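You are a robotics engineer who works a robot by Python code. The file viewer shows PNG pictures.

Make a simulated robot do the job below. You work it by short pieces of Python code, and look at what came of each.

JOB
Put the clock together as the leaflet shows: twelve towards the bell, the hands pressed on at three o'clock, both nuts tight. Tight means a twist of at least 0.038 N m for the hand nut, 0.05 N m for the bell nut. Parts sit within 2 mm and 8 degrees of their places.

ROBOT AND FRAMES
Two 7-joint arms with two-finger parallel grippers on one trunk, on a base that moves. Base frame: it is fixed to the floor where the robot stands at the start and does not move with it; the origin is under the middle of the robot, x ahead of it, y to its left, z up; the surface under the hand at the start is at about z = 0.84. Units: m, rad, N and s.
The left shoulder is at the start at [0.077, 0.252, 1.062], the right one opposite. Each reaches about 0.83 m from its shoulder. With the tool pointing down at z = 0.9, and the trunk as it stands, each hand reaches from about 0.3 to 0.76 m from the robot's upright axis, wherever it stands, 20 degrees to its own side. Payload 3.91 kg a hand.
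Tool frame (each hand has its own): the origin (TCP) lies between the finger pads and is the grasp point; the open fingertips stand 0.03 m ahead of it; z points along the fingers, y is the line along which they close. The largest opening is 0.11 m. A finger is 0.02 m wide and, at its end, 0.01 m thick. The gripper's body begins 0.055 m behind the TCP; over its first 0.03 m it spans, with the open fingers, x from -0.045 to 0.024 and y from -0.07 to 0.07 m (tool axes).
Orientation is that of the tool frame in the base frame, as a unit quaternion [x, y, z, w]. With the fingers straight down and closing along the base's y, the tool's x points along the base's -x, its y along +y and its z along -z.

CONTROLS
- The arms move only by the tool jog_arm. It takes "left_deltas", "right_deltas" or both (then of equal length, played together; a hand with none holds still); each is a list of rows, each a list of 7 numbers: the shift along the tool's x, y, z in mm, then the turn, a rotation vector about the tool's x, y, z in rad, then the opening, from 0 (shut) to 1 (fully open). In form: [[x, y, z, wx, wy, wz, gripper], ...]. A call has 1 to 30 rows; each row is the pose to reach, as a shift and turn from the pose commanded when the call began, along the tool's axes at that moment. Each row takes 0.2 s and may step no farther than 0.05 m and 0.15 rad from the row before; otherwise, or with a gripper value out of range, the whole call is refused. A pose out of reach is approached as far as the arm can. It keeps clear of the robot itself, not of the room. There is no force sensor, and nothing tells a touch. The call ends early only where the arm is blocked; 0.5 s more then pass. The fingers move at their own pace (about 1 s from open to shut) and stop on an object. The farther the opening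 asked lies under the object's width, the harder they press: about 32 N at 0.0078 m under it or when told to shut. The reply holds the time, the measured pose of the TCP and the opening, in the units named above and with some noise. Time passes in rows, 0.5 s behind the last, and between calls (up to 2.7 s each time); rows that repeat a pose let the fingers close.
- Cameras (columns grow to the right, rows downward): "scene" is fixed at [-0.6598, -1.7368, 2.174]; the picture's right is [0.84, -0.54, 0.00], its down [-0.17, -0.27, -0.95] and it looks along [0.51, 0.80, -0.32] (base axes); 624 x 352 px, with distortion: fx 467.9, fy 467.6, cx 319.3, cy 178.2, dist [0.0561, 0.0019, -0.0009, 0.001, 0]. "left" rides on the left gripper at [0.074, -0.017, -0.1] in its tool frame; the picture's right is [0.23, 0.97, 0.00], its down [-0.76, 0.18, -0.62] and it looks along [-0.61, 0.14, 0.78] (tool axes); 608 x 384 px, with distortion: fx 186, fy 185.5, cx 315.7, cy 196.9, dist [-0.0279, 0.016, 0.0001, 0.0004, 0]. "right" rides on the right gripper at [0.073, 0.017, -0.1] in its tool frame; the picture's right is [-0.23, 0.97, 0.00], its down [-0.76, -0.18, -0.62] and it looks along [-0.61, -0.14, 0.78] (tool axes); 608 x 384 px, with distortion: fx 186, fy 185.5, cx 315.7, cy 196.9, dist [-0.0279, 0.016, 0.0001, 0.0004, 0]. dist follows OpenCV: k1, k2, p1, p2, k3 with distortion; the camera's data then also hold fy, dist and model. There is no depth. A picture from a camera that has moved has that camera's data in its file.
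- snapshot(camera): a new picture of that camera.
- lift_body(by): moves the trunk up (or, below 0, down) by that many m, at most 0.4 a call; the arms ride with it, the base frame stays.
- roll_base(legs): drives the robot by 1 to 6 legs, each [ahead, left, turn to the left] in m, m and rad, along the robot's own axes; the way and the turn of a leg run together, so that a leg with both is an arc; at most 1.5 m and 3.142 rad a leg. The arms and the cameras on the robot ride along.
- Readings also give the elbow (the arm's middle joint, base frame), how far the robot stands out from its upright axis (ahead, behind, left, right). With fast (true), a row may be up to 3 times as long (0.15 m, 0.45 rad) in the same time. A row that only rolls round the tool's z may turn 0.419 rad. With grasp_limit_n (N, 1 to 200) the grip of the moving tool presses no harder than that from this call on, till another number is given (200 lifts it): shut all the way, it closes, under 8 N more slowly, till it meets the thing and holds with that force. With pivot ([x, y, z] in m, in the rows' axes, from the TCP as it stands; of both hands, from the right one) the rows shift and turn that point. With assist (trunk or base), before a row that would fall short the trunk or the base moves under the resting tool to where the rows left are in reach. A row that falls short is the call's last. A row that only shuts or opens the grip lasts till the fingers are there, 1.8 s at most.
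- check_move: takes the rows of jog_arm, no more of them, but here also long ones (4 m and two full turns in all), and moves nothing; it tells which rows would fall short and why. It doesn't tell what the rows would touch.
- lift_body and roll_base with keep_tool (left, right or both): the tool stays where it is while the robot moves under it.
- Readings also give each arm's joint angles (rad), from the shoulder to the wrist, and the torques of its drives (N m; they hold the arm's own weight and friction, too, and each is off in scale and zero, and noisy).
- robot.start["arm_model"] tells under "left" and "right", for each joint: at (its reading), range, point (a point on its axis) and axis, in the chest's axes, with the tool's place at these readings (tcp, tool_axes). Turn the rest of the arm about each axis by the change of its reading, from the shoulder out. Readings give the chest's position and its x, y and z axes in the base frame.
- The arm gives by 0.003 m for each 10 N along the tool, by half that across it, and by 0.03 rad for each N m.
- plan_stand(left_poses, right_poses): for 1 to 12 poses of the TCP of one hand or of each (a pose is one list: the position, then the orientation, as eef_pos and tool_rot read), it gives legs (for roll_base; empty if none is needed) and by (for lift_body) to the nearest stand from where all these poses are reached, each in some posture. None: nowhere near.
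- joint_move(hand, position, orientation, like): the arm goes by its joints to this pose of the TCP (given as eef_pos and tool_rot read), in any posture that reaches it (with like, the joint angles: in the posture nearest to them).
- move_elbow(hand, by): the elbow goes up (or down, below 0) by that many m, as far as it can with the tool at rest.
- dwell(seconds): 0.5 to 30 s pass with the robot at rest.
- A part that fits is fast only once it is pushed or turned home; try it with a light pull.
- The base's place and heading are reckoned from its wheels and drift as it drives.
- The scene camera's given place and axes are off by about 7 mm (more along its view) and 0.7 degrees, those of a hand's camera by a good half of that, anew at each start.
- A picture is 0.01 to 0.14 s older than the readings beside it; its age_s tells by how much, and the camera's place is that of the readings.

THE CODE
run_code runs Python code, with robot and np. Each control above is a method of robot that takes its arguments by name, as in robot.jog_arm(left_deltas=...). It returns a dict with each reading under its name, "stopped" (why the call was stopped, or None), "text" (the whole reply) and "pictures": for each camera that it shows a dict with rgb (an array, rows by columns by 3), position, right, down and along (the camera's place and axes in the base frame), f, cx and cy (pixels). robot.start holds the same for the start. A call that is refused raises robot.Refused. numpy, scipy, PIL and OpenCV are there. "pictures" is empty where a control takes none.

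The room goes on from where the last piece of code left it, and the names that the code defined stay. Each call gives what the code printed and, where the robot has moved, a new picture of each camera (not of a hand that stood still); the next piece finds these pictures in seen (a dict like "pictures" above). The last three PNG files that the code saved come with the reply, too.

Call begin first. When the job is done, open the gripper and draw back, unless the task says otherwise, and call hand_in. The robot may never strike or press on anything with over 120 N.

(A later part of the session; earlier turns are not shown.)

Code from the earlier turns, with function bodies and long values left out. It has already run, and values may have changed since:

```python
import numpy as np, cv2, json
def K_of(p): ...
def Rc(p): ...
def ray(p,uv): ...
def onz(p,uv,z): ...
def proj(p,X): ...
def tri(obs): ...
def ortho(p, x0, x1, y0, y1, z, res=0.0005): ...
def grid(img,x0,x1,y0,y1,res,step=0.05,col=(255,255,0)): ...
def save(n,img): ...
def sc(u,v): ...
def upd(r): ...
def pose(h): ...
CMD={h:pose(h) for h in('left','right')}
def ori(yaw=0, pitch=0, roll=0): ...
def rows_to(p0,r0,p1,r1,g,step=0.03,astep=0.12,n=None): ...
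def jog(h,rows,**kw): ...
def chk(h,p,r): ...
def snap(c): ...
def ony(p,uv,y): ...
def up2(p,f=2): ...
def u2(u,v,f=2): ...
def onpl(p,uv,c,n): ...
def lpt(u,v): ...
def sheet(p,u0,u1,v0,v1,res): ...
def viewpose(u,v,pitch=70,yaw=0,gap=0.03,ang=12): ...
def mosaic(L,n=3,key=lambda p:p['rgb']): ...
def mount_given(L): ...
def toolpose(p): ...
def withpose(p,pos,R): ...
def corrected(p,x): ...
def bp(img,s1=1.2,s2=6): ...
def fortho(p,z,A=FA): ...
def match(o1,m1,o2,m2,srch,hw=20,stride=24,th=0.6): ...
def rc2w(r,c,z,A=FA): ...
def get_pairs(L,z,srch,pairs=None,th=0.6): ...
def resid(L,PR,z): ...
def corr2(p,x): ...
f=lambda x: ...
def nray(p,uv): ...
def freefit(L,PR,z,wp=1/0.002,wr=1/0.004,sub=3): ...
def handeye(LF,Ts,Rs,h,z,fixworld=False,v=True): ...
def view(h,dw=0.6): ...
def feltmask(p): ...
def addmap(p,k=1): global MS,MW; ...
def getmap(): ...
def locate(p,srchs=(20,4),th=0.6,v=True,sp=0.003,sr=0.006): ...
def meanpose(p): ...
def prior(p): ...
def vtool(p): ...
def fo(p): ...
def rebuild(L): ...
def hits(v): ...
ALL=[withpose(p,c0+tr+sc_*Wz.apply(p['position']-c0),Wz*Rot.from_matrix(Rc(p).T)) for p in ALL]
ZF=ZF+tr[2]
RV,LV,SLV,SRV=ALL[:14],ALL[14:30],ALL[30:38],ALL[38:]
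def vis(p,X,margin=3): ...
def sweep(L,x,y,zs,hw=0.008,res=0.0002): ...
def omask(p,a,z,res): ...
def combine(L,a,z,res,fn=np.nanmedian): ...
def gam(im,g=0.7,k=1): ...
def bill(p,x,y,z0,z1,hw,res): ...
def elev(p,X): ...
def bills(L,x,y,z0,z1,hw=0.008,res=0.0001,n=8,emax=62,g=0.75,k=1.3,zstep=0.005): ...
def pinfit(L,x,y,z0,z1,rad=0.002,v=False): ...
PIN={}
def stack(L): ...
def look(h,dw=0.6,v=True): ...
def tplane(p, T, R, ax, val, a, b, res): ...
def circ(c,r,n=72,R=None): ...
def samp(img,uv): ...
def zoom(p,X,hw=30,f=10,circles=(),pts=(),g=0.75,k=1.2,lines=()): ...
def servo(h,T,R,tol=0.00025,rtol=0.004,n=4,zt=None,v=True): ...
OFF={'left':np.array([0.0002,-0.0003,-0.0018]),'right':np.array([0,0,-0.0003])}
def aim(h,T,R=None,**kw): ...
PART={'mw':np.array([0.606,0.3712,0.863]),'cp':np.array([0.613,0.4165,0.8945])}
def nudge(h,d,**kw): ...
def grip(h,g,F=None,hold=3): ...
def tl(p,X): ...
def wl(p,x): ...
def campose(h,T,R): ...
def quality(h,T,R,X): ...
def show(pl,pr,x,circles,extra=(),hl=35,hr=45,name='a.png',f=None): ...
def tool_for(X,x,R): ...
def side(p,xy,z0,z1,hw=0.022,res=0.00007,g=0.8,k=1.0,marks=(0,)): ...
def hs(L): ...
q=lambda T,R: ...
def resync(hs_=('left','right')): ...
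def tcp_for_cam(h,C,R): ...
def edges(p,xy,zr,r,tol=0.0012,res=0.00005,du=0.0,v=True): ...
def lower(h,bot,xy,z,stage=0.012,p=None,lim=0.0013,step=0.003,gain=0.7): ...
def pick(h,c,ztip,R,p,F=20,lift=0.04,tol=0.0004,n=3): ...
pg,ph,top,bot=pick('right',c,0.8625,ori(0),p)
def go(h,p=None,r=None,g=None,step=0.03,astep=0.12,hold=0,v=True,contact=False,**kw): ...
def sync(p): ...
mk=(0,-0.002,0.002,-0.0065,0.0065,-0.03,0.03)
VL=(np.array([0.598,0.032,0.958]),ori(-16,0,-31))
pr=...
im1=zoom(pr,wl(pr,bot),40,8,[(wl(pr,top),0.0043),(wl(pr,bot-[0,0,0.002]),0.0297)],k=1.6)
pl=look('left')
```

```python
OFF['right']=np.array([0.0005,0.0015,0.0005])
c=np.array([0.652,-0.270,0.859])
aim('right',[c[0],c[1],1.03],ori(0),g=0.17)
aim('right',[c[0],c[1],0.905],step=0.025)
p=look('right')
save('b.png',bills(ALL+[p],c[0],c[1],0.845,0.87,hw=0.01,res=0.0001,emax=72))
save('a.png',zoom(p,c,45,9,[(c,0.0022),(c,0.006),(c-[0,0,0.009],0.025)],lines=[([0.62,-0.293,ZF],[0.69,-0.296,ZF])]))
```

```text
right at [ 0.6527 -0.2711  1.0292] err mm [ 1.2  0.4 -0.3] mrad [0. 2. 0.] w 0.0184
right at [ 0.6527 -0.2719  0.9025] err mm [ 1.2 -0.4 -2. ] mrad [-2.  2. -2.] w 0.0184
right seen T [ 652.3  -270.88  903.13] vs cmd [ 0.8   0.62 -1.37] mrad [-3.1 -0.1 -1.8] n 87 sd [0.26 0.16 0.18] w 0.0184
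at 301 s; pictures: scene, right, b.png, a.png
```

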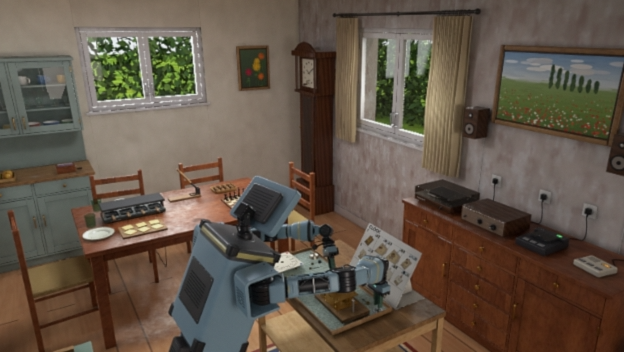

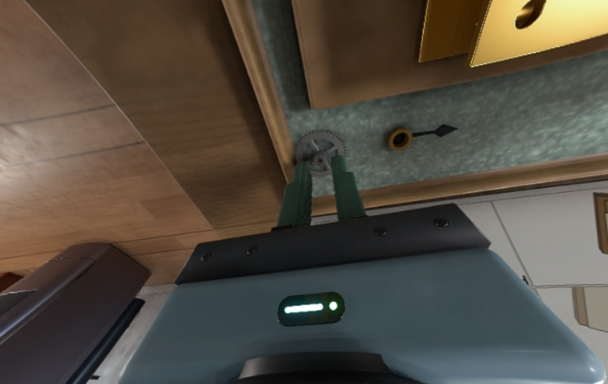

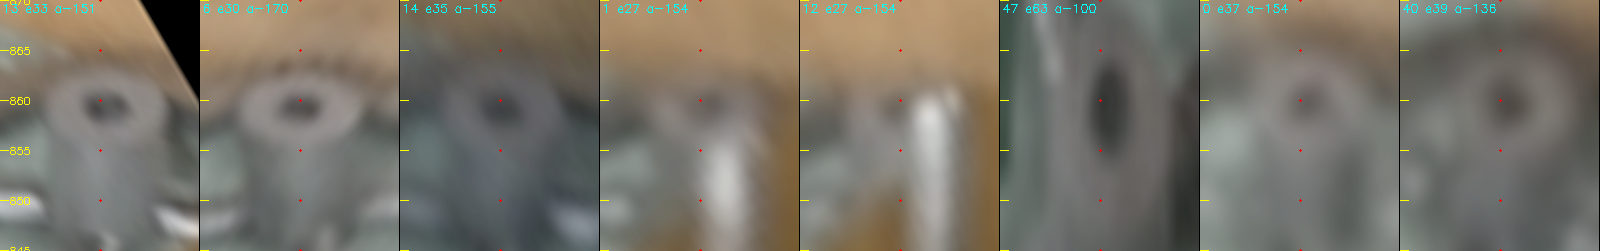

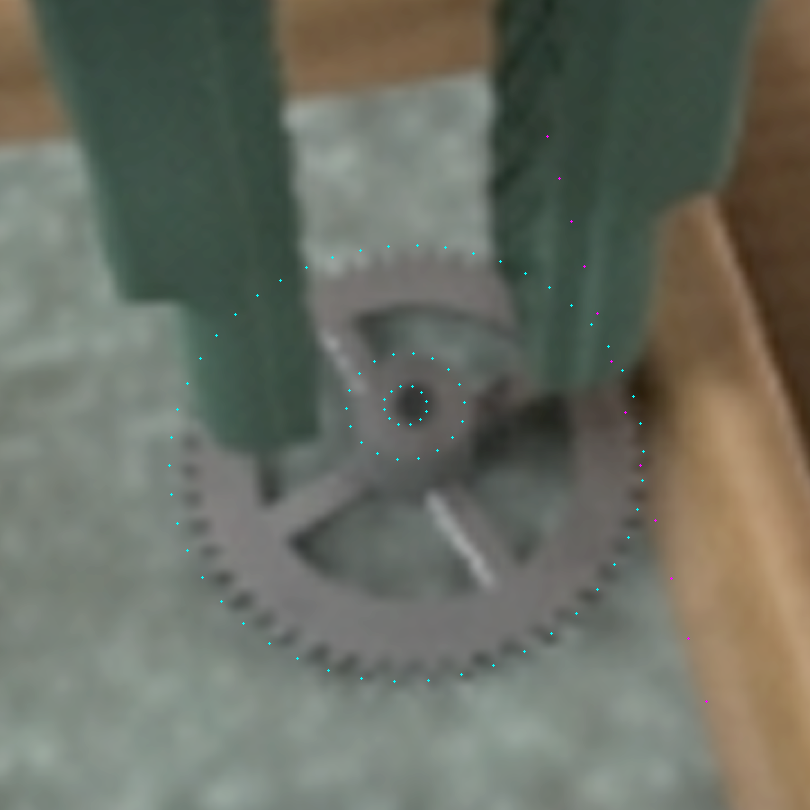

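```python
c=PART['sw']=np.array([0.6519,-0.2708,0.859])
pg,ph,top,bot=pick('right',c,0.8515,ori(0),p,tol=0.0005)
top[1]=bot[1]=0.0003
save('a.png',np.hstack([zoom(q,wl(q,(top+bot)/2),40,8,[(wl(q,top),0.0022),(wl(q,bot-[0,0,0.002]),0.0245)]) for q in(pg,ph)]))
```

```text
right seen T [ 650.68 -270.12  881.72] vs cmd [-0.43  1.3  -0.64] mrad [-2.7  1.5 -1.4] n 76 sd [0.23 0.17 0.2 ] w 0.0184
   off [-1.22  0.68  0.72] [-2.7  1.5 -1.4]
right seen T [ 652.24 -271.21  881.69] vs cmd [-0.09  0.89  0.04] mrad [-3.2 -0.2 -2. ] n 82 sd [0.21 0.15 0.2 ] w 0.0184
   off [ 0.34 -0.41  0.69] [-3.2 -0.2 -2. ]
right seen T [ 652.13 -271.16  880.81] vs cmd [ 0.14  0.53 -0.15] mrad [-3.8 -1.  -2.3] n 76 sd [0.21 0.16 0.19] w 0.0184
   off [ 0.23 -0.36 -0.19] [-3.8 -1.  -2.3]
right width 0.0106
right seen T [ 651.86 -270.93  880.66] vs cmd [-0.13  0.76 -0.3 ] mrad [-3.2 -0.5 -2.5] n 80 sd [0.22 0.16 0.2 ] w 0.0106
top [-0.028   0.1972 21.6551] bot [-0.0223  0.2356 33.8064]
right seen T [ 651.79 -270.78  921.17] vs cmd [-0.2   0.92  0.21] mrad [-3.3  0.2 -2.3] n 100 sd [0.27 0.11 0.14] w 0.0105
at 309 s; pictures: scene, right, a.png
```

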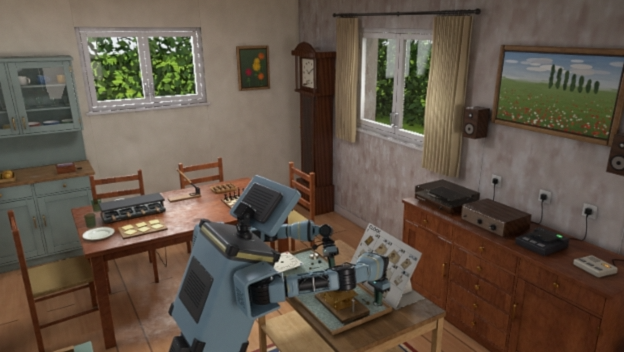

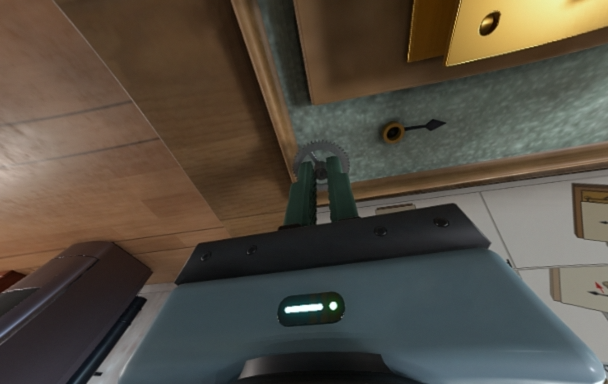

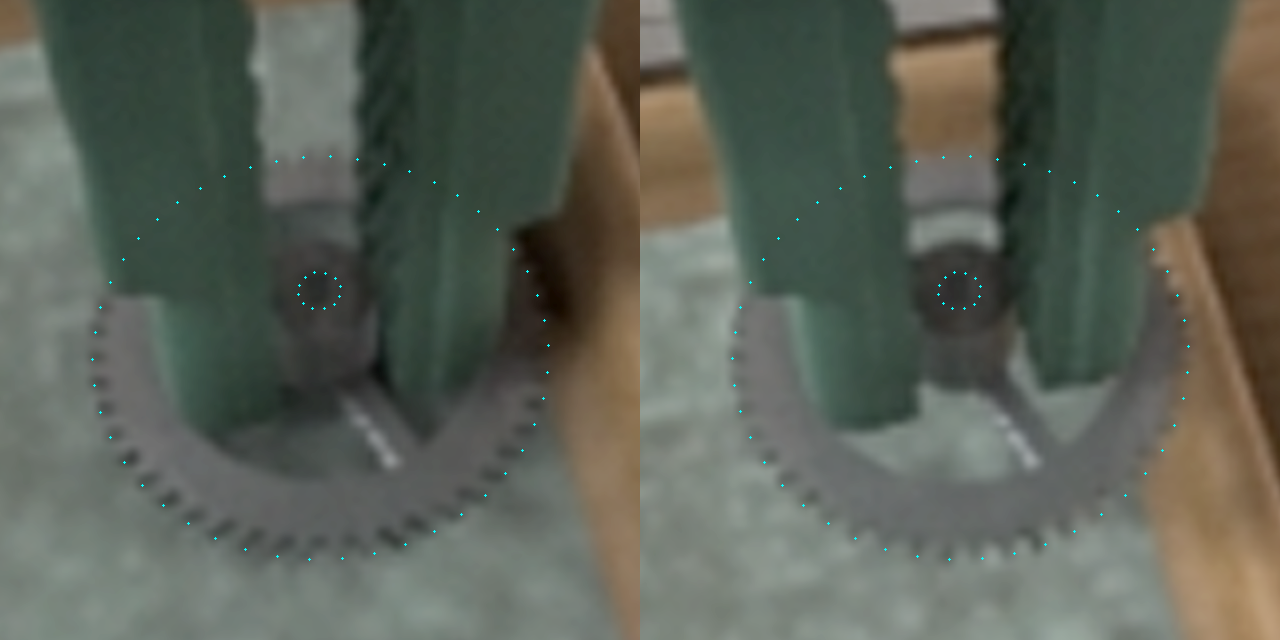

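```python
OFF['right']=np.array([0.0008,0.0016,0.0003])
go('left',VL[0]+[-0.02,0.03,-0.005],VL[1])
aim('right',[0.652,-0.27,1.03])
Tg=tool_for([*PIN['s'],0.9445],bot,ori(0))
aim('right',[Tg[0],Tg[1],1.03]);pr=look('right')
nudge('right',Tg+[0,0,0.008]-pr['T'],step=0.012);pr=look('right')
nudge('right',Tg-pr['T'],step=0.004,v=False)
pr=servo('right',Tg,ori(0),tol=0.0003,rtol=0.007,zt=0.001)
pl=look('left')
mk=(0,-0.002,0.002,-0.006,0.006,-0.0245,0.0245)
save('a.png',hs([side(pl,PIN['s'],0.912,0.965,marks=mk,hw=0.03,res=0.00008,k=1.4),side(pr,PIN['s'],0.89,0.975,marks=mk,k=1.4,hw=0.03,res=0.0001)]))
```

```text
left at [0.578  0.0603 0.9539] err mm [ 0.  -1.7  0.9] mrad [-3.  2. -0.] w 0.0271
right at [ 0.6534 -0.2692  1.0302] err mm [2.2 2.4 0.5] mrad [-2.  2. -2.] w 0.0105
right at [ 0.5112 -0.0836  1.0301] err mm [0.2 0.5 0.4] mrad [ 0.  2. -2.] w 0.0105
right seen T [ 511.15  -83.96 1030.46] vs cmd [0.18 0.17 0.76] mrad [-0.2  3.1 -2.6] n 1196 sd [0.06 0.04 0.02] w 0.0105
right at [ 0.5105 -0.0818  0.9841] err mm [-1.1  0.9 -1.4] mrad [ 2.  4. -4.] w 0.0105
right seen T [511.5  -81.24 986.04] vs cmd [-0.1   1.46  0.5 ] mrad [-0.3  3.3 -2.9] n 1012 sd [0.05 0.04 0.02] w 0.0105
right seen T [512.9  -82.15 978.4 ] vs cmd [1.02 1.84 0.59] mrad [-0.3  3.4 -2.8] n 981 sd [0.05 0.03 0.02] w 0.0105
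   off [1.12 0.38 0.09] [-0.3  3.4 -2.8]
right seen T [512.41 -83.06 978.37] vs cmd [1.65 1.3  0.65] mrad [-0.2  3.2 -3. ] n 978 sd [0.05 0.04 0.02] w 0.0105
   off [ 0.63 -0.53  0.07] [-0.2  3.2 -3. ]
right seen T [511.59 -82.46 978.27] vs cmd [1.46 1.38 0.61] mrad [-0.3  3.3 -2.7] n 986 sd [0.05 0.03 0.02] w 0.0105
   off [-0.19  0.07 -0.04] [-0.3  3.3 -2.7]
left seen T [578.12  60.92 954.1 ] vs cmd [ 0.12 -1.08  1.1 ] mrad [-0.8  2.7 -0. ] n 716 sd [0.06 0.04 0.02] w 0.0271
at 319 s; pictures: scene, right, left, a.png
```

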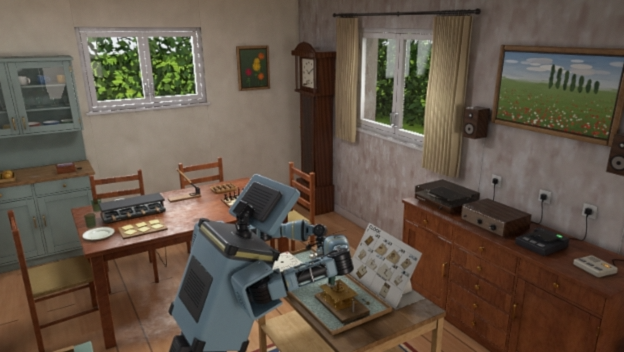

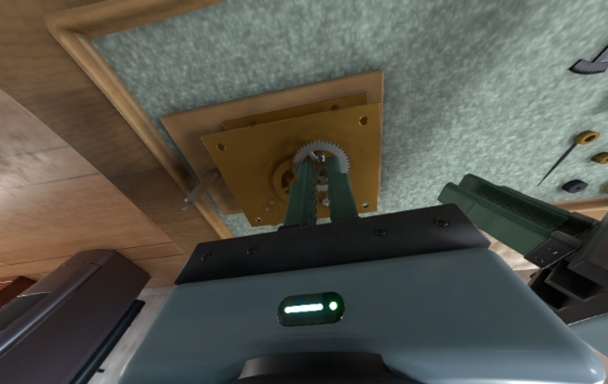

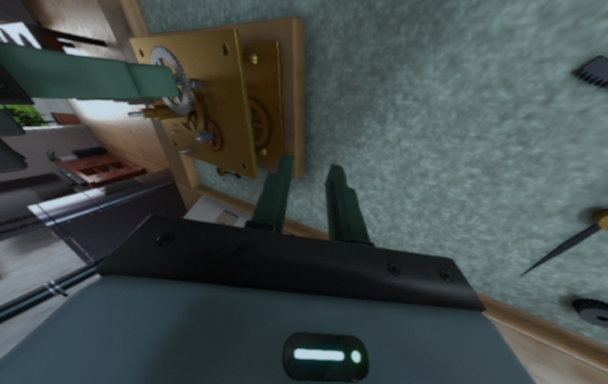

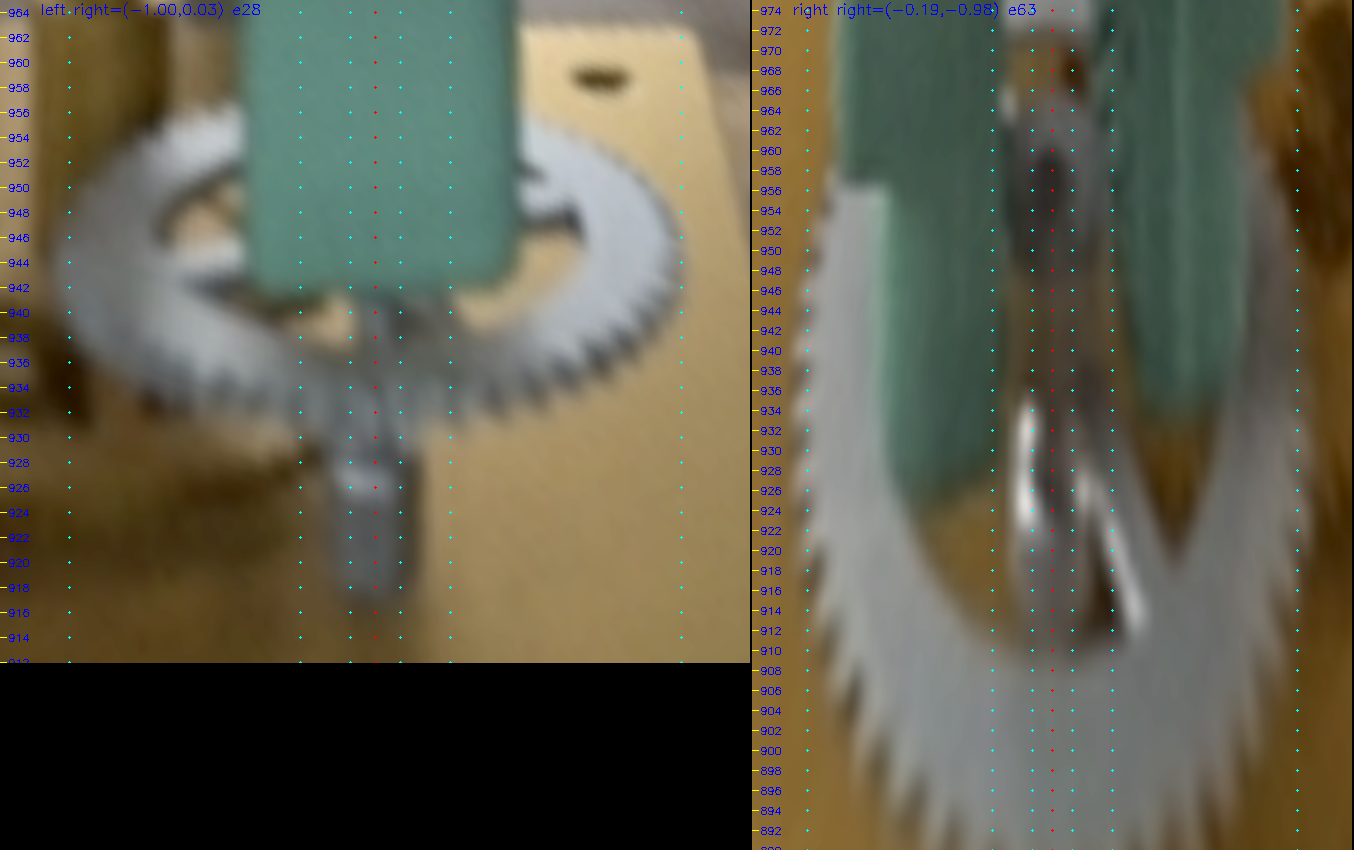

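```python
nudge('right',[-0.0001,0,-0.006],step=0.001,v=False)
pr=look('right');print((wl(pr,bot)-[*PIN['s'],0])*1000,pr['tq'])
im1=zoom(pr,wl(pr,bot),40,8,[(wl(pr,top),0.0022),(wl(pr,bot-[0,0,0.002]),0.0245)],k=1.6)
pl=look('left')
save('a.png',hs([side(pl,PIN['s'],0.912,0.965,marks=mk,hw=0.03,res=0.00008,k=1.4),im1]))
```

```text
right seen T [511.19 -82.27 971.52] vs cmd [ 1.17  1.57 -0.13] mrad [-0.3  3.5 -2.7] n 972 sd [0.04 0.03 0.01] w 0.0105
[ -0.7017   0.2536 937.7168] [19.99 -0.02  8.02 -1.38  0.03  0.05 -0.11]
left seen T [578.09  60.93 954.09] vs cmd [ 0.09 -1.07  1.09] mrad [-0.8  2.5 -0. ] n 715 sd [0.06 0.04 0.02] w 0.0271
at 322 s; pictures: scene, right, a.png
```

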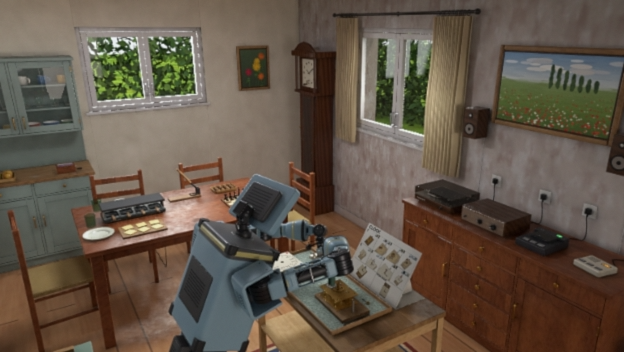

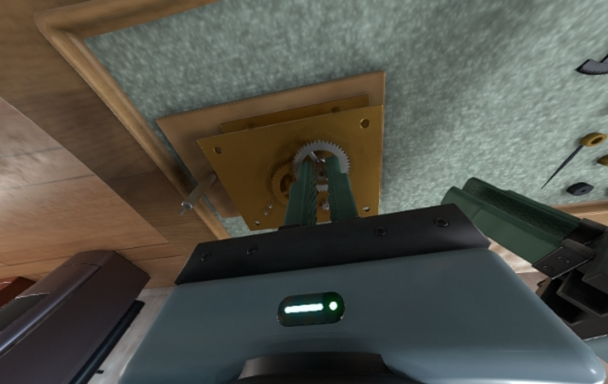

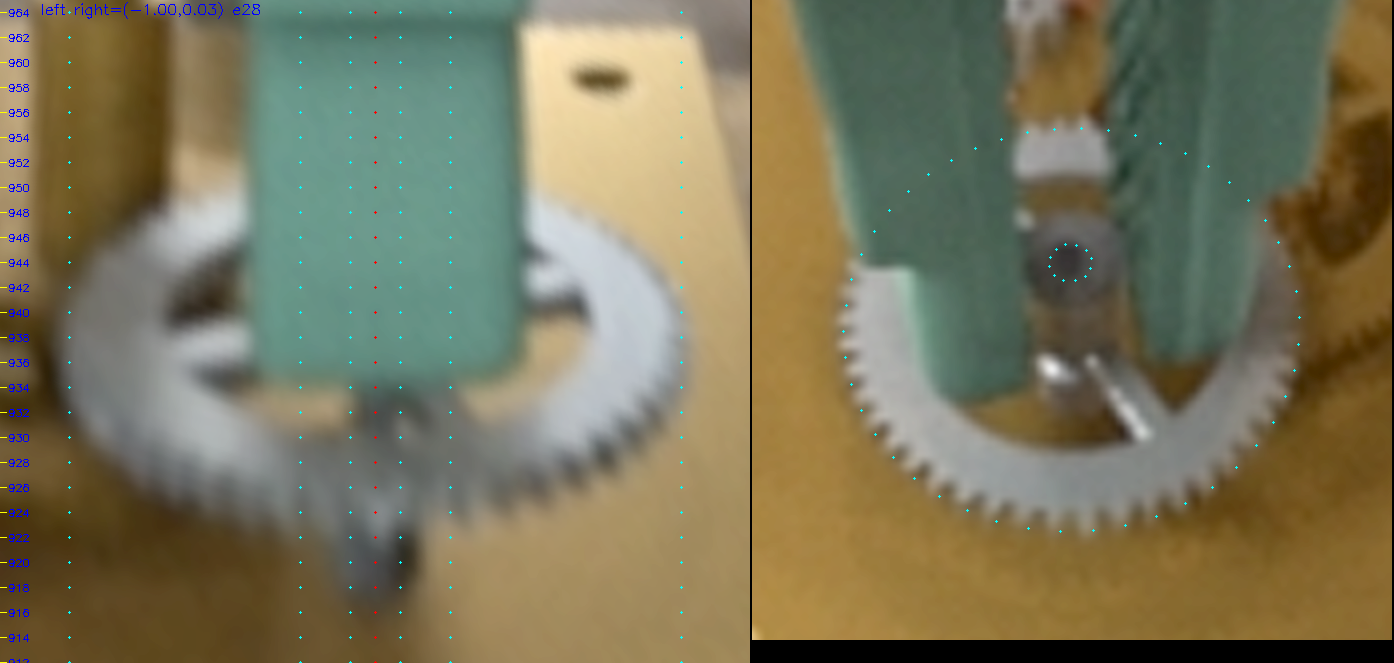

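```python
def seat(h,bot,xy,p,maxd=0.006,dz=0.001,lag=0.0015):
    z0=wl(p,bot)[2];c0=CMD[h][0][2]
    while c0-CMD[h][0][2]<maxd:
        nudge(h,[0,0,-dz],step=0.0006,v=False,contact=True);p=look(h,v=False)
        L=(c0-CMD[h][0][2])-(z0-wl(p,bot)[2])
        print('bottom',np.round((wl(p,bot)-[*xy,0])*1000,2),'lag %.2f'%(L*1000),p['tq'])
        if L>lag: break
    return p
pr=lower('right',bot,PIN['s']+[-0.0004,0.0001],0.930,p=pr,stage=0.004,step=0.001,gain=0.3)
pr=seat('right',bot,PIN['s'],pr)
pl=look('left')
save('a.png',hs([side(pl,PIN['s'],0.905,0.96,marks=mk,hw=0.03,res=0.00008,k=1.4),zoom(pr,wl(pr,bot),40,8,[(wl(pr,top),0.0022),(wl(pr,bot-[0,0,0.002]),0.0245)],k=1.6)]))
```

```text
bottom [ -0.67   0.3  934.35] lag 0.63 tq [19.64  0.27  8.55 -1.02  0.2   0.  ] w 0.0105
bottom [  0.1   -0.05 930.37] lag 0.02 tq [19.91  0.02  8.66 -1.26 -0.04  0.07] w 0.0105
bottom [ -0.27   0.1  929.95] lag 0.57 [19.15 -0.21  7.44 -1.21 -0.05  0.05 -0.07]
bottom [ -0.27   0.11 929.94] lag 1.57 [18.54  0.17  7.5  -1.02  0.01 -0.03 -0.03]
left seen T [577.95  60.92 954.15] vs cmd [-0.05 -1.08  1.15] mrad [-0.8  2.4 -0.1] n 716 sd [0.06 0.04 0.02] w 0.0271
at 329 s; pictures: scene, right, a.png
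```

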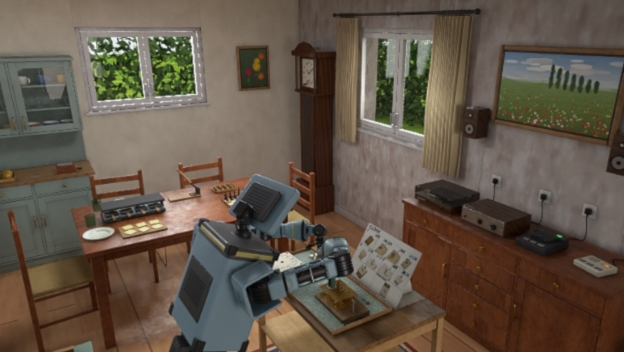

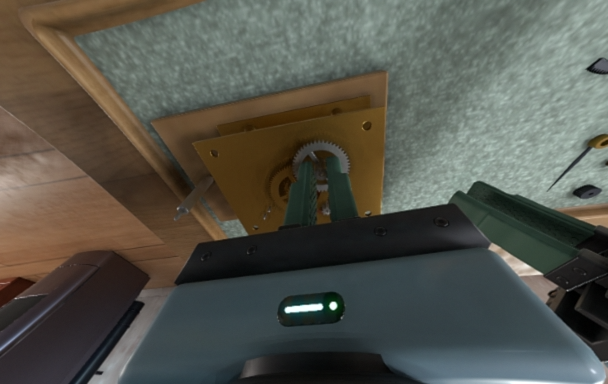

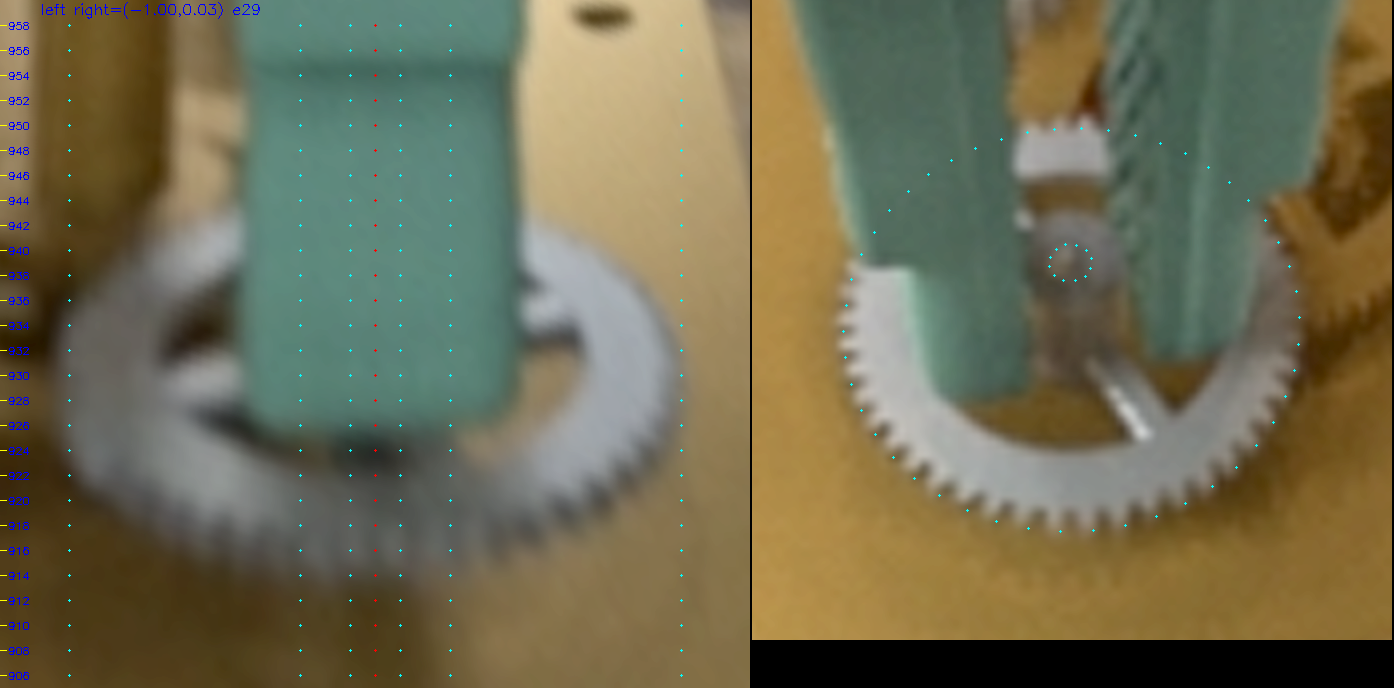

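```python
grip('right',0.19)
nudge('right',[0,0,0.07],step=0.015)
go('right',[0.56,-0.2,1.06])
go('left',[0.575,0.035,0.93],ori(-16,0,-34))
pl=look('left')
mid=(PIN['s']+PIN['c'])/2
save('a.png',side(pl,PIN['s'],0.905,0.96,marks=(0,),hw=0.04,res=0.00006,k=1.4))
save('b.png',bills(ALL,*PIN['s'],0.912,0.952,hw=0.006,res=0.00007,emax=40,zstep=0.002))
```

```text
right width 0.0208
right at [ 0.5101 -0.0834  1.0315] err mm [-0.2  0.6 -0.2] mrad [ 0.  4. -2.] w 0.0208
right at [ 0.5603 -0.1984  1.0599] err mm [ 0.3  1.6 -0.1] mrad [ 2.  4. -2.] w 0.0208
left at [0.5737 0.0354 0.9313] err mm [-1.3  0.4  1.3] mrad [ 2.  4. -3.] w 0.0271
left seen T [573.84  34.79 931.27] vs cmd [-1.16 -0.21  1.27] mrad [ 2.1  2.3 -2.1] n 481 sd [0.06 0.04 0.02] w 0.0271
at 334 s; pictures: scene, right, left, a.png, b.png
```

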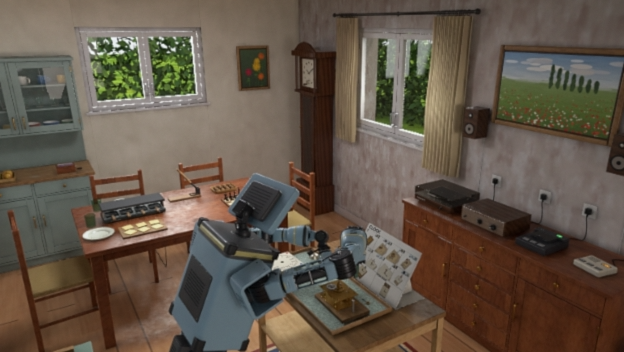

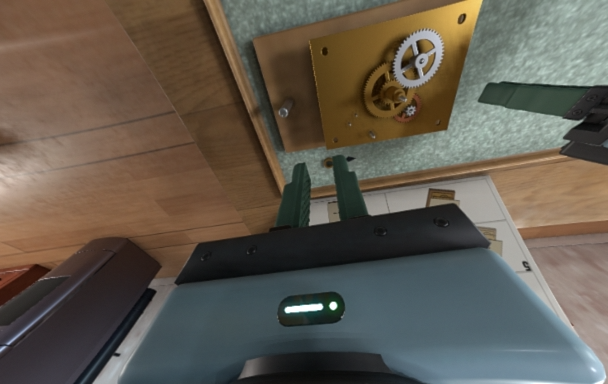

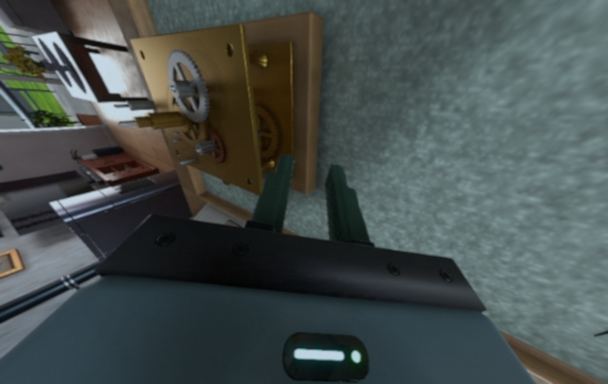

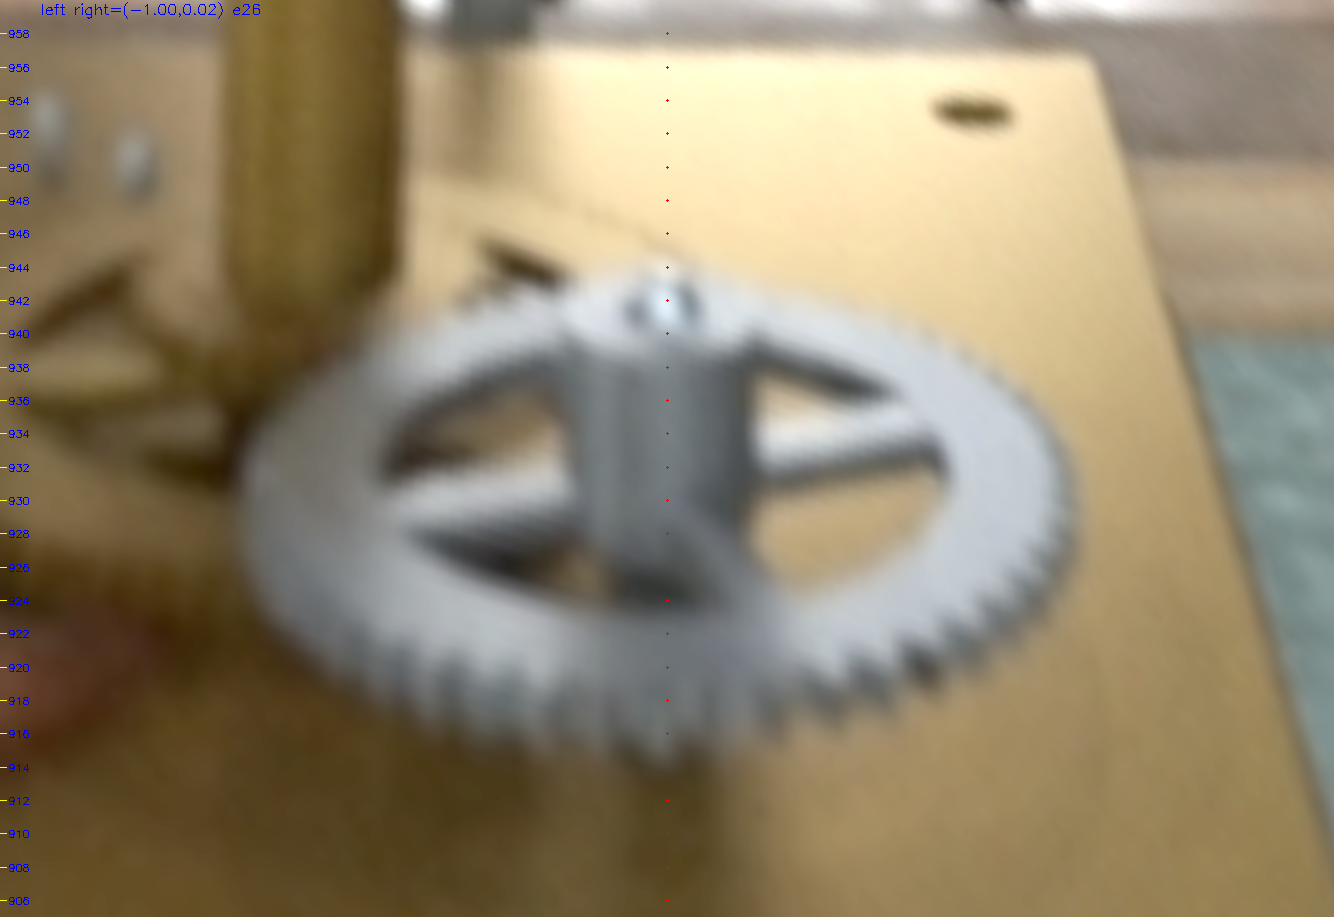

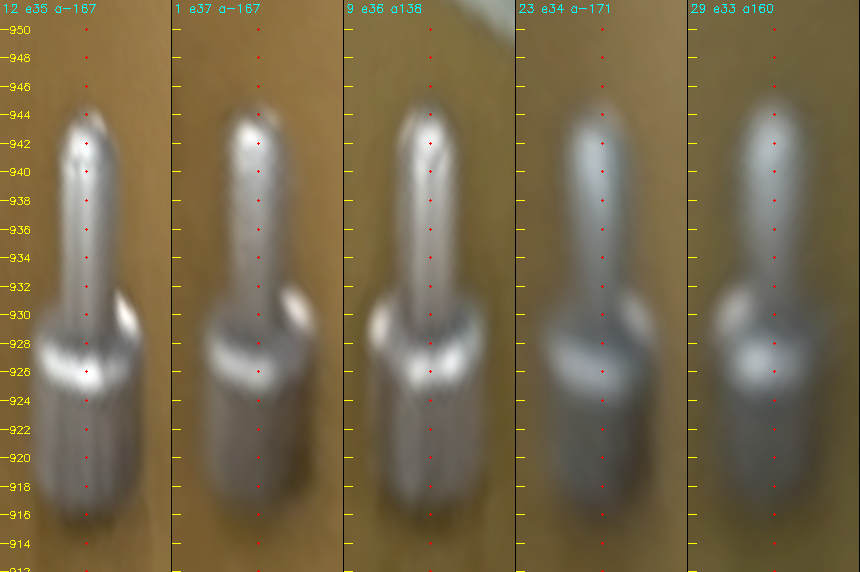

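```python
go('left',[0.56,0.10,1.0],ori(0,0,0),g=0.19)
c=np.array([0.4652,0.2205,0.8625])
for y in(116,100,90): print(y,chk('left',[c[0],c[1],0.882],ori(y)))
for y in(0,-16,-26): print(y,chk('left',[*PIN['r'],0.955],ori(y)))
a=(0.445,0.535,0.17,0.245);res=0.0001
save('a.png',grid(gam(combine([SLV[7],SLV[6],SLV[5],RV[1],RV[6],RV[10],RV[11]],a,0.850,res),0.8,1.1),*a,res,0.01))
```

```text
left at [0.5602 0.1001 1.0014] err mm [0.2 0.1 1.4] mrad [0. 2. 0.] w 0.0211
116 every row is in reach
100 every row is in reach
90 every row is in reach
0 left hand would fall short: row 5 (row 5: the arm would meet the robot's body; short by 0.039 m and 0.0 rad; no clear posture reaches the last pose from here; it does with the base 0.0 m ahead and -0.1 to the left; it does with the tool turned by [0.0, -0.524, 0.0] rad about the base axes; with assist the robot looks for a place from which the rows are in reach)
-16 left hand would fall short: row 5 (row 5: the arm would meet the robot's body; short by 0.039 m and 0.052 rad; no clear posture reaches the last pose from here; it does with the base 0.0 m ahead and -0.1 to the left; it does with the tool turned by [-0.14, -0.506, 0.0] rad about the base axes; with assist the robot looks for a place from which the rows are in reach)
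-26 left hand would fall short: row 5 (row 5: the arm would meet the robot's body; short by 0.039 m and 0.07 rad; no clear posture reaches the last pose from here; it does with the base 0.0 m ahead and -0.1 to the left; it does with the tool turned by [-0.227, -0.471, 0.0] rad about the base axes; with assist the robot looks for a place from which the rows are in reach)
at 336 s; pictures: scene, left, a.png
```

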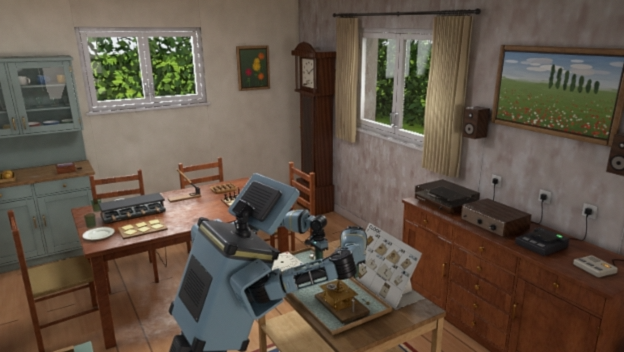

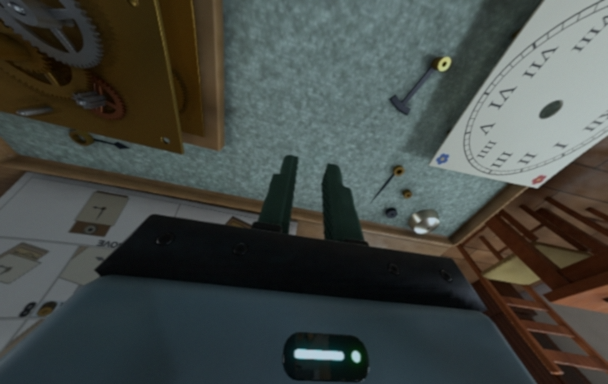

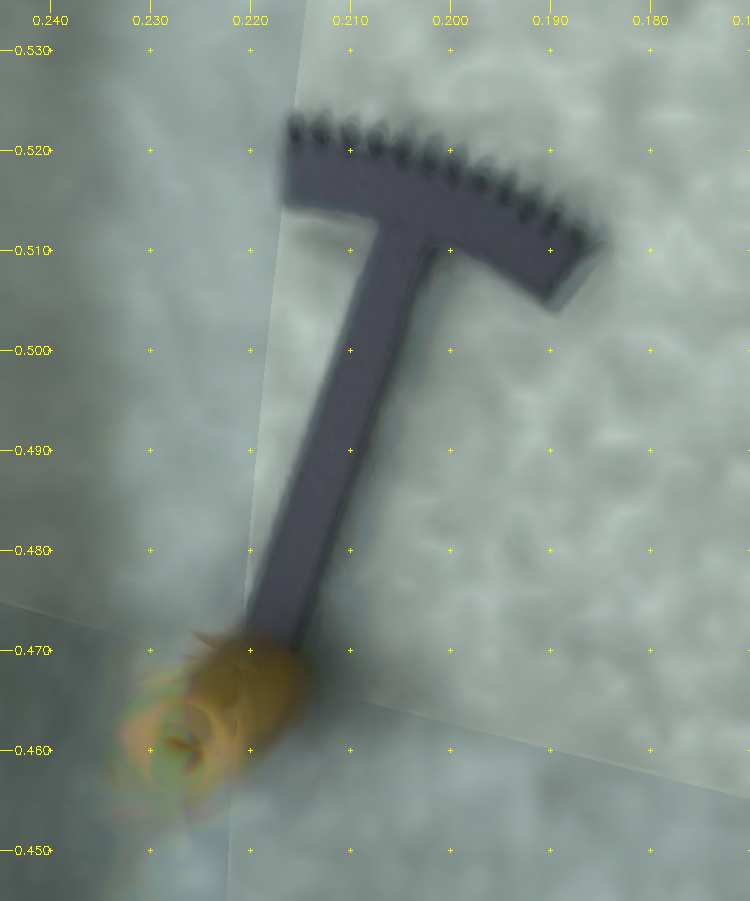

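```python
go('right',[0.63,-0.33,1.05],ori(0),g=0.05)
for y in(0,-20):
    for z in(1.02,0.955): print(y,z,chk('left',[*PIN['r'],z],ori(y)))
```

```text
right at [ 0.6289 -0.3254  1.0509] err mm [-1.1  4.6  0.9] mrad [4. 6. 0.] w 0.0074
0 1.02 left hand would fall short: row 5 (row 5: the arm would meet the robot's body; short by 0.041 m and 0.0 rad; no clear posture reaches the last pose from here; it does with the base 0.1 m ahead and 0.0 to the left; it does with the tool turned by [0.0, -0.524, 0.0] rad about the base axes; with assist the robot looks for a place from which the rows are in reach)
0 0.955 left hand would fall short: row 5 (row 5: the arm would meet the robot's body; short by 0.039 m and 0.0 rad; no clear posture reaches the last pose from here; it does with the base 0.1 m ahead and 0.0 to the left; it does with the tool turned by [0.0, -0.524, 0.0] rad about the base axes; with assist the robot looks for a place from which the rows are in reach)
-20 1.02 left hand would fall short: row 5 (row 5: the arm would meet the robot's body; short by 0.041 m and 0.07 rad; no clear posture reaches the last pose from here; it does with the base 0.1 m ahead and 0.0 to the left; it does with the tool turned by [-0.175, -0.489, 0.0] rad about the base axes; with assist the robot looks for a place from which the rows are in reach)
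-20 0.955 left hand would fall short: row 5 (row 5: the arm would meet the robot's body; short by 0.039 m and 0.052 rad; no clear posture reaches the last pose from here; it does with the base 0.1 m ahead and 0.0 to the left; it does with the tool turned by [-0.175, -0.489, 0.0] rad about the base axes; with assist the robot looks for a place from which the rows are in reach)
at 337 s; pictures: scene, right
```

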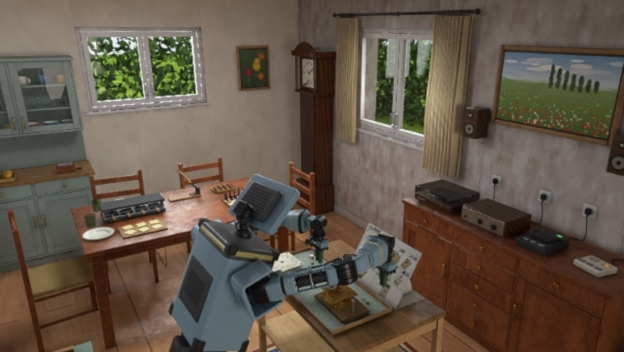

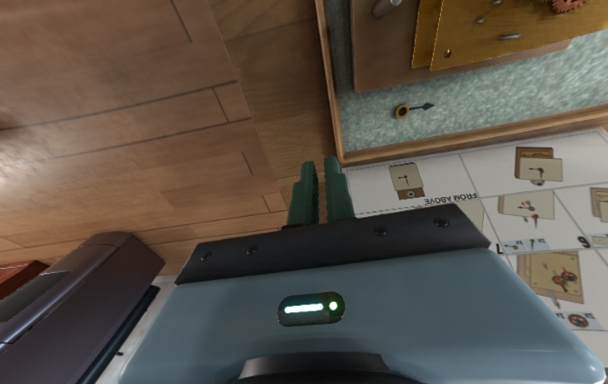

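```python
OFF['left']=np.array([-0.0005,0,0.001])
aim('left',[c[0]+0.01,c[1]-0.01,1.0],ori(116))
aim('left',[c[0],c[1],0.91],step=0.02)
p=look('left')
save('b.png',bills(ALL+[p],c[0],c[1],0.85,0.873,hw=0.008,res=0.0001,emax=66,n=9))
save('a.png',zoom(p,c,45,9,[(c,0.0022),(c,0.0058)],lines=[([0.4705,0.2178,0.85],[0.5115,0.2040,0.85])]))
```

```text
left at [0.4743 0.2094 1.0002] err mm [-1.4 -1.1  1.2] mrad [-2.  4. -3.] w 0.0211
left at [0.4669 0.2205 0.9109] err mm [1.2 0.  1.9] mrad [-7. 11. -5.] w 0.0211
left seen T [467.51 220.51 911.92] vs cmd [1.81 0.01 2.92] mrad [-8.9 10.9 -5.6] n 534 sd [0.06 0.05 0.02] w 0.0211
at 344 s; pictures: scene, left, b.png, a.png
```

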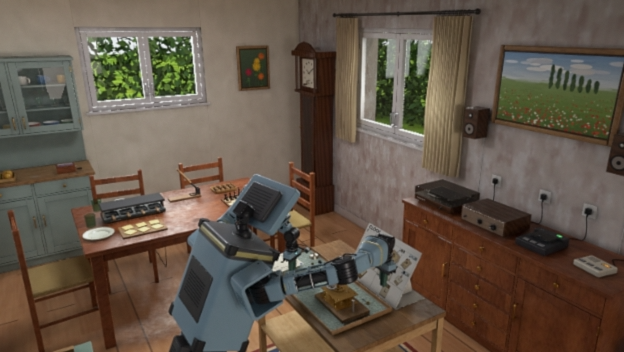

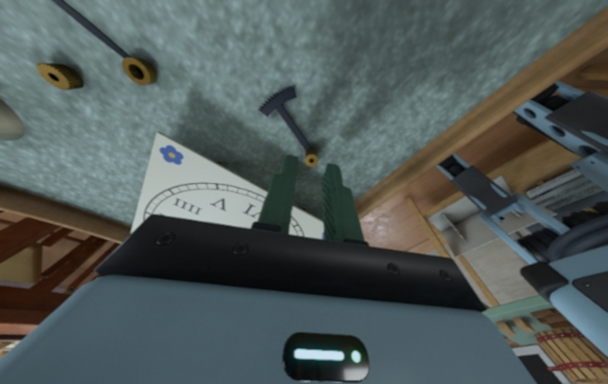

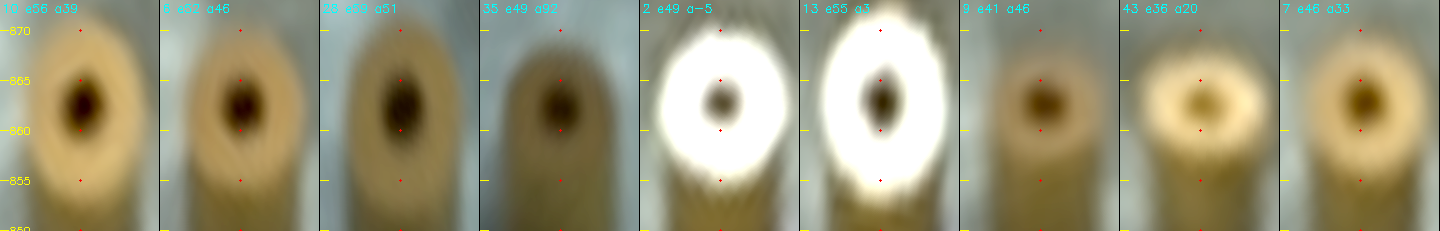

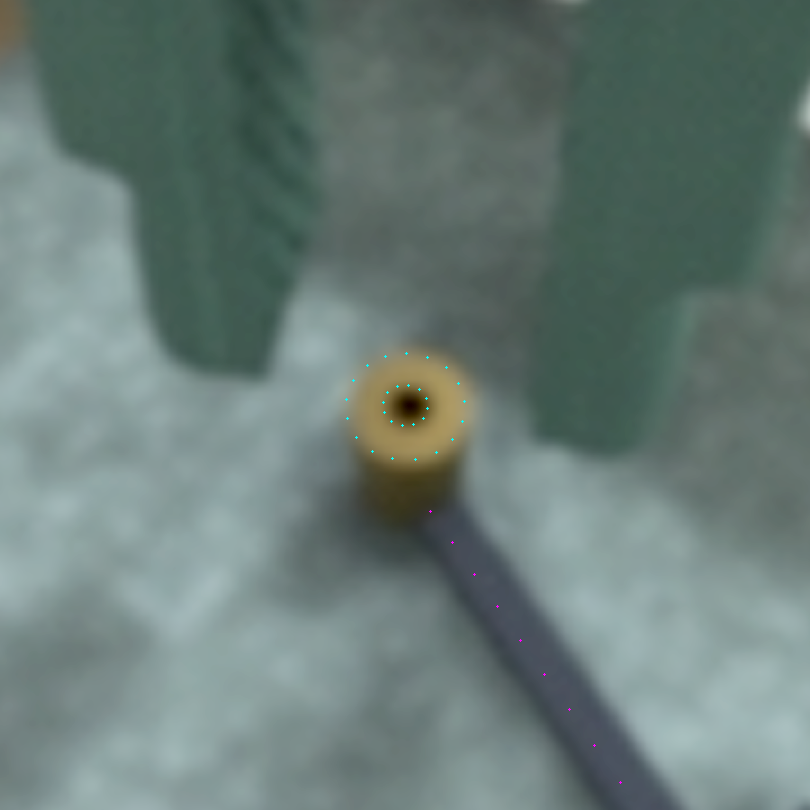

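```python
print(p['j'])
c=PART['rack']=np.array([0.4655,0.2206,0.8626])
p=servo('left',[c[0],c[1],0.90],ori(116),tol=0.001,rtol=0.006,zt=0.002)
pg,ph,top,bot=pick('left',c,0.853,ori(116),p,tol=0.0004)
top[1]=bot[1]=0.0001
armv=pg['R'].inv().apply([np.cos(np.radians(-18.6)),np.sin(np.radians(-18.6)),0])
save('a.png',np.hstack([zoom(q,wl(q,bot+armv*0.02),53,6,[(wl(q,top),0.0022)],lines=[(wl(q,bot-[0,0,0.003]),wl(q,bot-[0,0,0.003]+armv*0.058))]) for q in(pg,ph)]))
```

```text
[ 2.543  0.518 -2.555  1.908  1.937 -0.82   3.011]
left seen T [467.56 220.59 911.91] vs cmd [1.86 0.09 2.91] mrad [-9.1 10.7 -5.4] n 532 sd [0.06 0.05 0.02] w 0.0211
   off [ 2.06 -0.01 11.91] [-9.1 10.7 -5.4]
NOTE ['left hand out of reach, approached as far as the arm can: row 1 (row 1: joint 3, 7 at its end (1 is at the shoulder); short by 0.012 m and 0.017 rad)']
Traceback (most recent call last):
  File "code68", line 4, in <module>
    p=servo('left',[c[0],c[1],0.90],ori(116),tol=0.001,rtol=0.006,zt=0.002)
  File "code35", line 25, in servo
    go(h,CMD[h][0]+e,(er*CMD[h][1]) if er.magnitude()>rtol else None,v=False)
    ~~^^^^^^^^^^^^^^^^^^^^^^^^^^^^^^^^^^^^^^^^^^^^^^^^^^^^^^^^^^^^^^^^^^^^^^^
  File "code54", line 20, in go
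    raise RuntimeError('short or stopped at %s, wanted %s'%(pm,p))
RuntimeError: short or stopped at [0.467  0.2206 0.9111], wanted [0.4636 0.2205 0.8971]
at 345 s; pictures: scene
```

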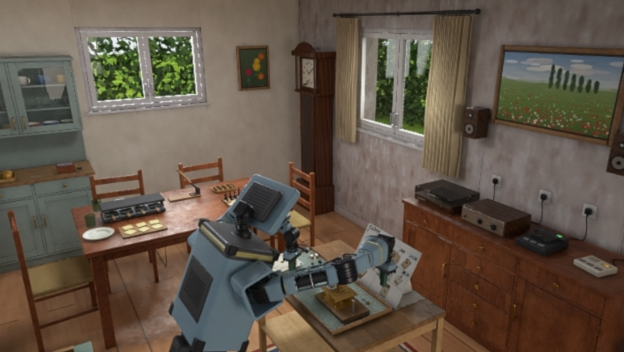

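```python
p=look('left');sync(p)
go('left',[c[0],c[1],0.915],ori(90))
p=servo('left',[c[0],c[1],0.905],ori(90),tol=0.001,rtol=0.007,zt=0.002);print(p['j'])
pg,ph,top,bot=pick('left',c,0.853,ori(90),p,tol=0.0004)
top[1]=bot[1]=0.0001
armv=pg['R'].inv().apply([np.cos(np.radians(-18.6)),np.sin(np.radians(-18.6)),0])
save('a.png',np.hstack([zoom(q,wl(q,bot+armv*0.02),53,6,[(wl(q,top),0.0022)],lines=[(wl(q,bot-[0,0,0.003]),wl(q,bot-[0,0,0.003]+armv*0.058))]) for q in(pg,ph)]))
```

```text
left seen T [467.54 220.56 911.89] vs cmd [ 0.54 -0.04  0.79] mrad [-2.  -0.6 -0.9] n 532 sd [0.06 0.05 0.02] w 0.0211
left at [0.4651 0.222  0.9125] err mm [-0.4  1.4 -2.5] mrad [ 6. -3. -3.] w 0.0211
left seen T [465.64 221.22 913.81] vs cmd [ 0.14  0.62 -1.19] mrad [ 3.  -2.  -1.4] n 468 sd [0.04 0.07 0.02] w 0.0211
   off [0.14 0.62 8.81] [ 3.  -2.  -1.4]
left seen T [465.31 221.15 904.73] vs cmd [-0.05  1.17 -1.46] mrad [ 3.1 -1.8 -1.3] n 433 sd [0.04 0.07 0.02] w 0.0211
   off [-0.19  0.55 -0.27] [ 3.1 -1.8 -1.3]
[ 2.37   0.674 -2.302  1.923  1.709 -1.03   2.67 ]
left seen T [464.29 219.98 882.24] vs cmd [-1.26  0.55 -1.72] mrad [ 2.8 -2.  -1.3] n 360 sd [0.04 0.06 0.02] w 0.0211
   off [-1.21 -0.62 -0.26] [ 2.8 -2.  -1.3]
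left seen T [466.57 220.86 882.78] vs cmd [-0.19  0.81 -1.44] mrad [ 2.7 -2.2 -1.2] n 357 sd [0.04 0.06 0.02] w 0.0211
   off [1.07 0.26 0.28] [ 2.7 -2.2 -1.2]
left seen T [465.24 220.54 882.84] vs cmd [-0.45  0.75 -1.11] mrad [ 3.2 -2.1 -1.2] n 364 sd [0.04 0.05 0.02] w 0.0211
   off [-0.26 -0.06  0.34] [ 3.2 -2.1 -1.2]
left width 0.0107
left seen T [465.61 220.3  883.12] vs cmd [-0.07  0.52 -0.82] mrad [ 3.5 -1.  -1.2] n 368 sd [0.04 0.06 0.02] w 0.0107
top [-0.2273  0.1355 20.5253] bot [-0.1726  0.1515 36.2765]
left seen T [465.58 219.55 923.09] vs cmd [-0.1  -0.24 -0.86] mrad [ 3.1 -1.4 -1.4] n 505 sd [0.04 0.07 0.03] w 0.0107
at 359 s; pictures: scene, left, a.png
```

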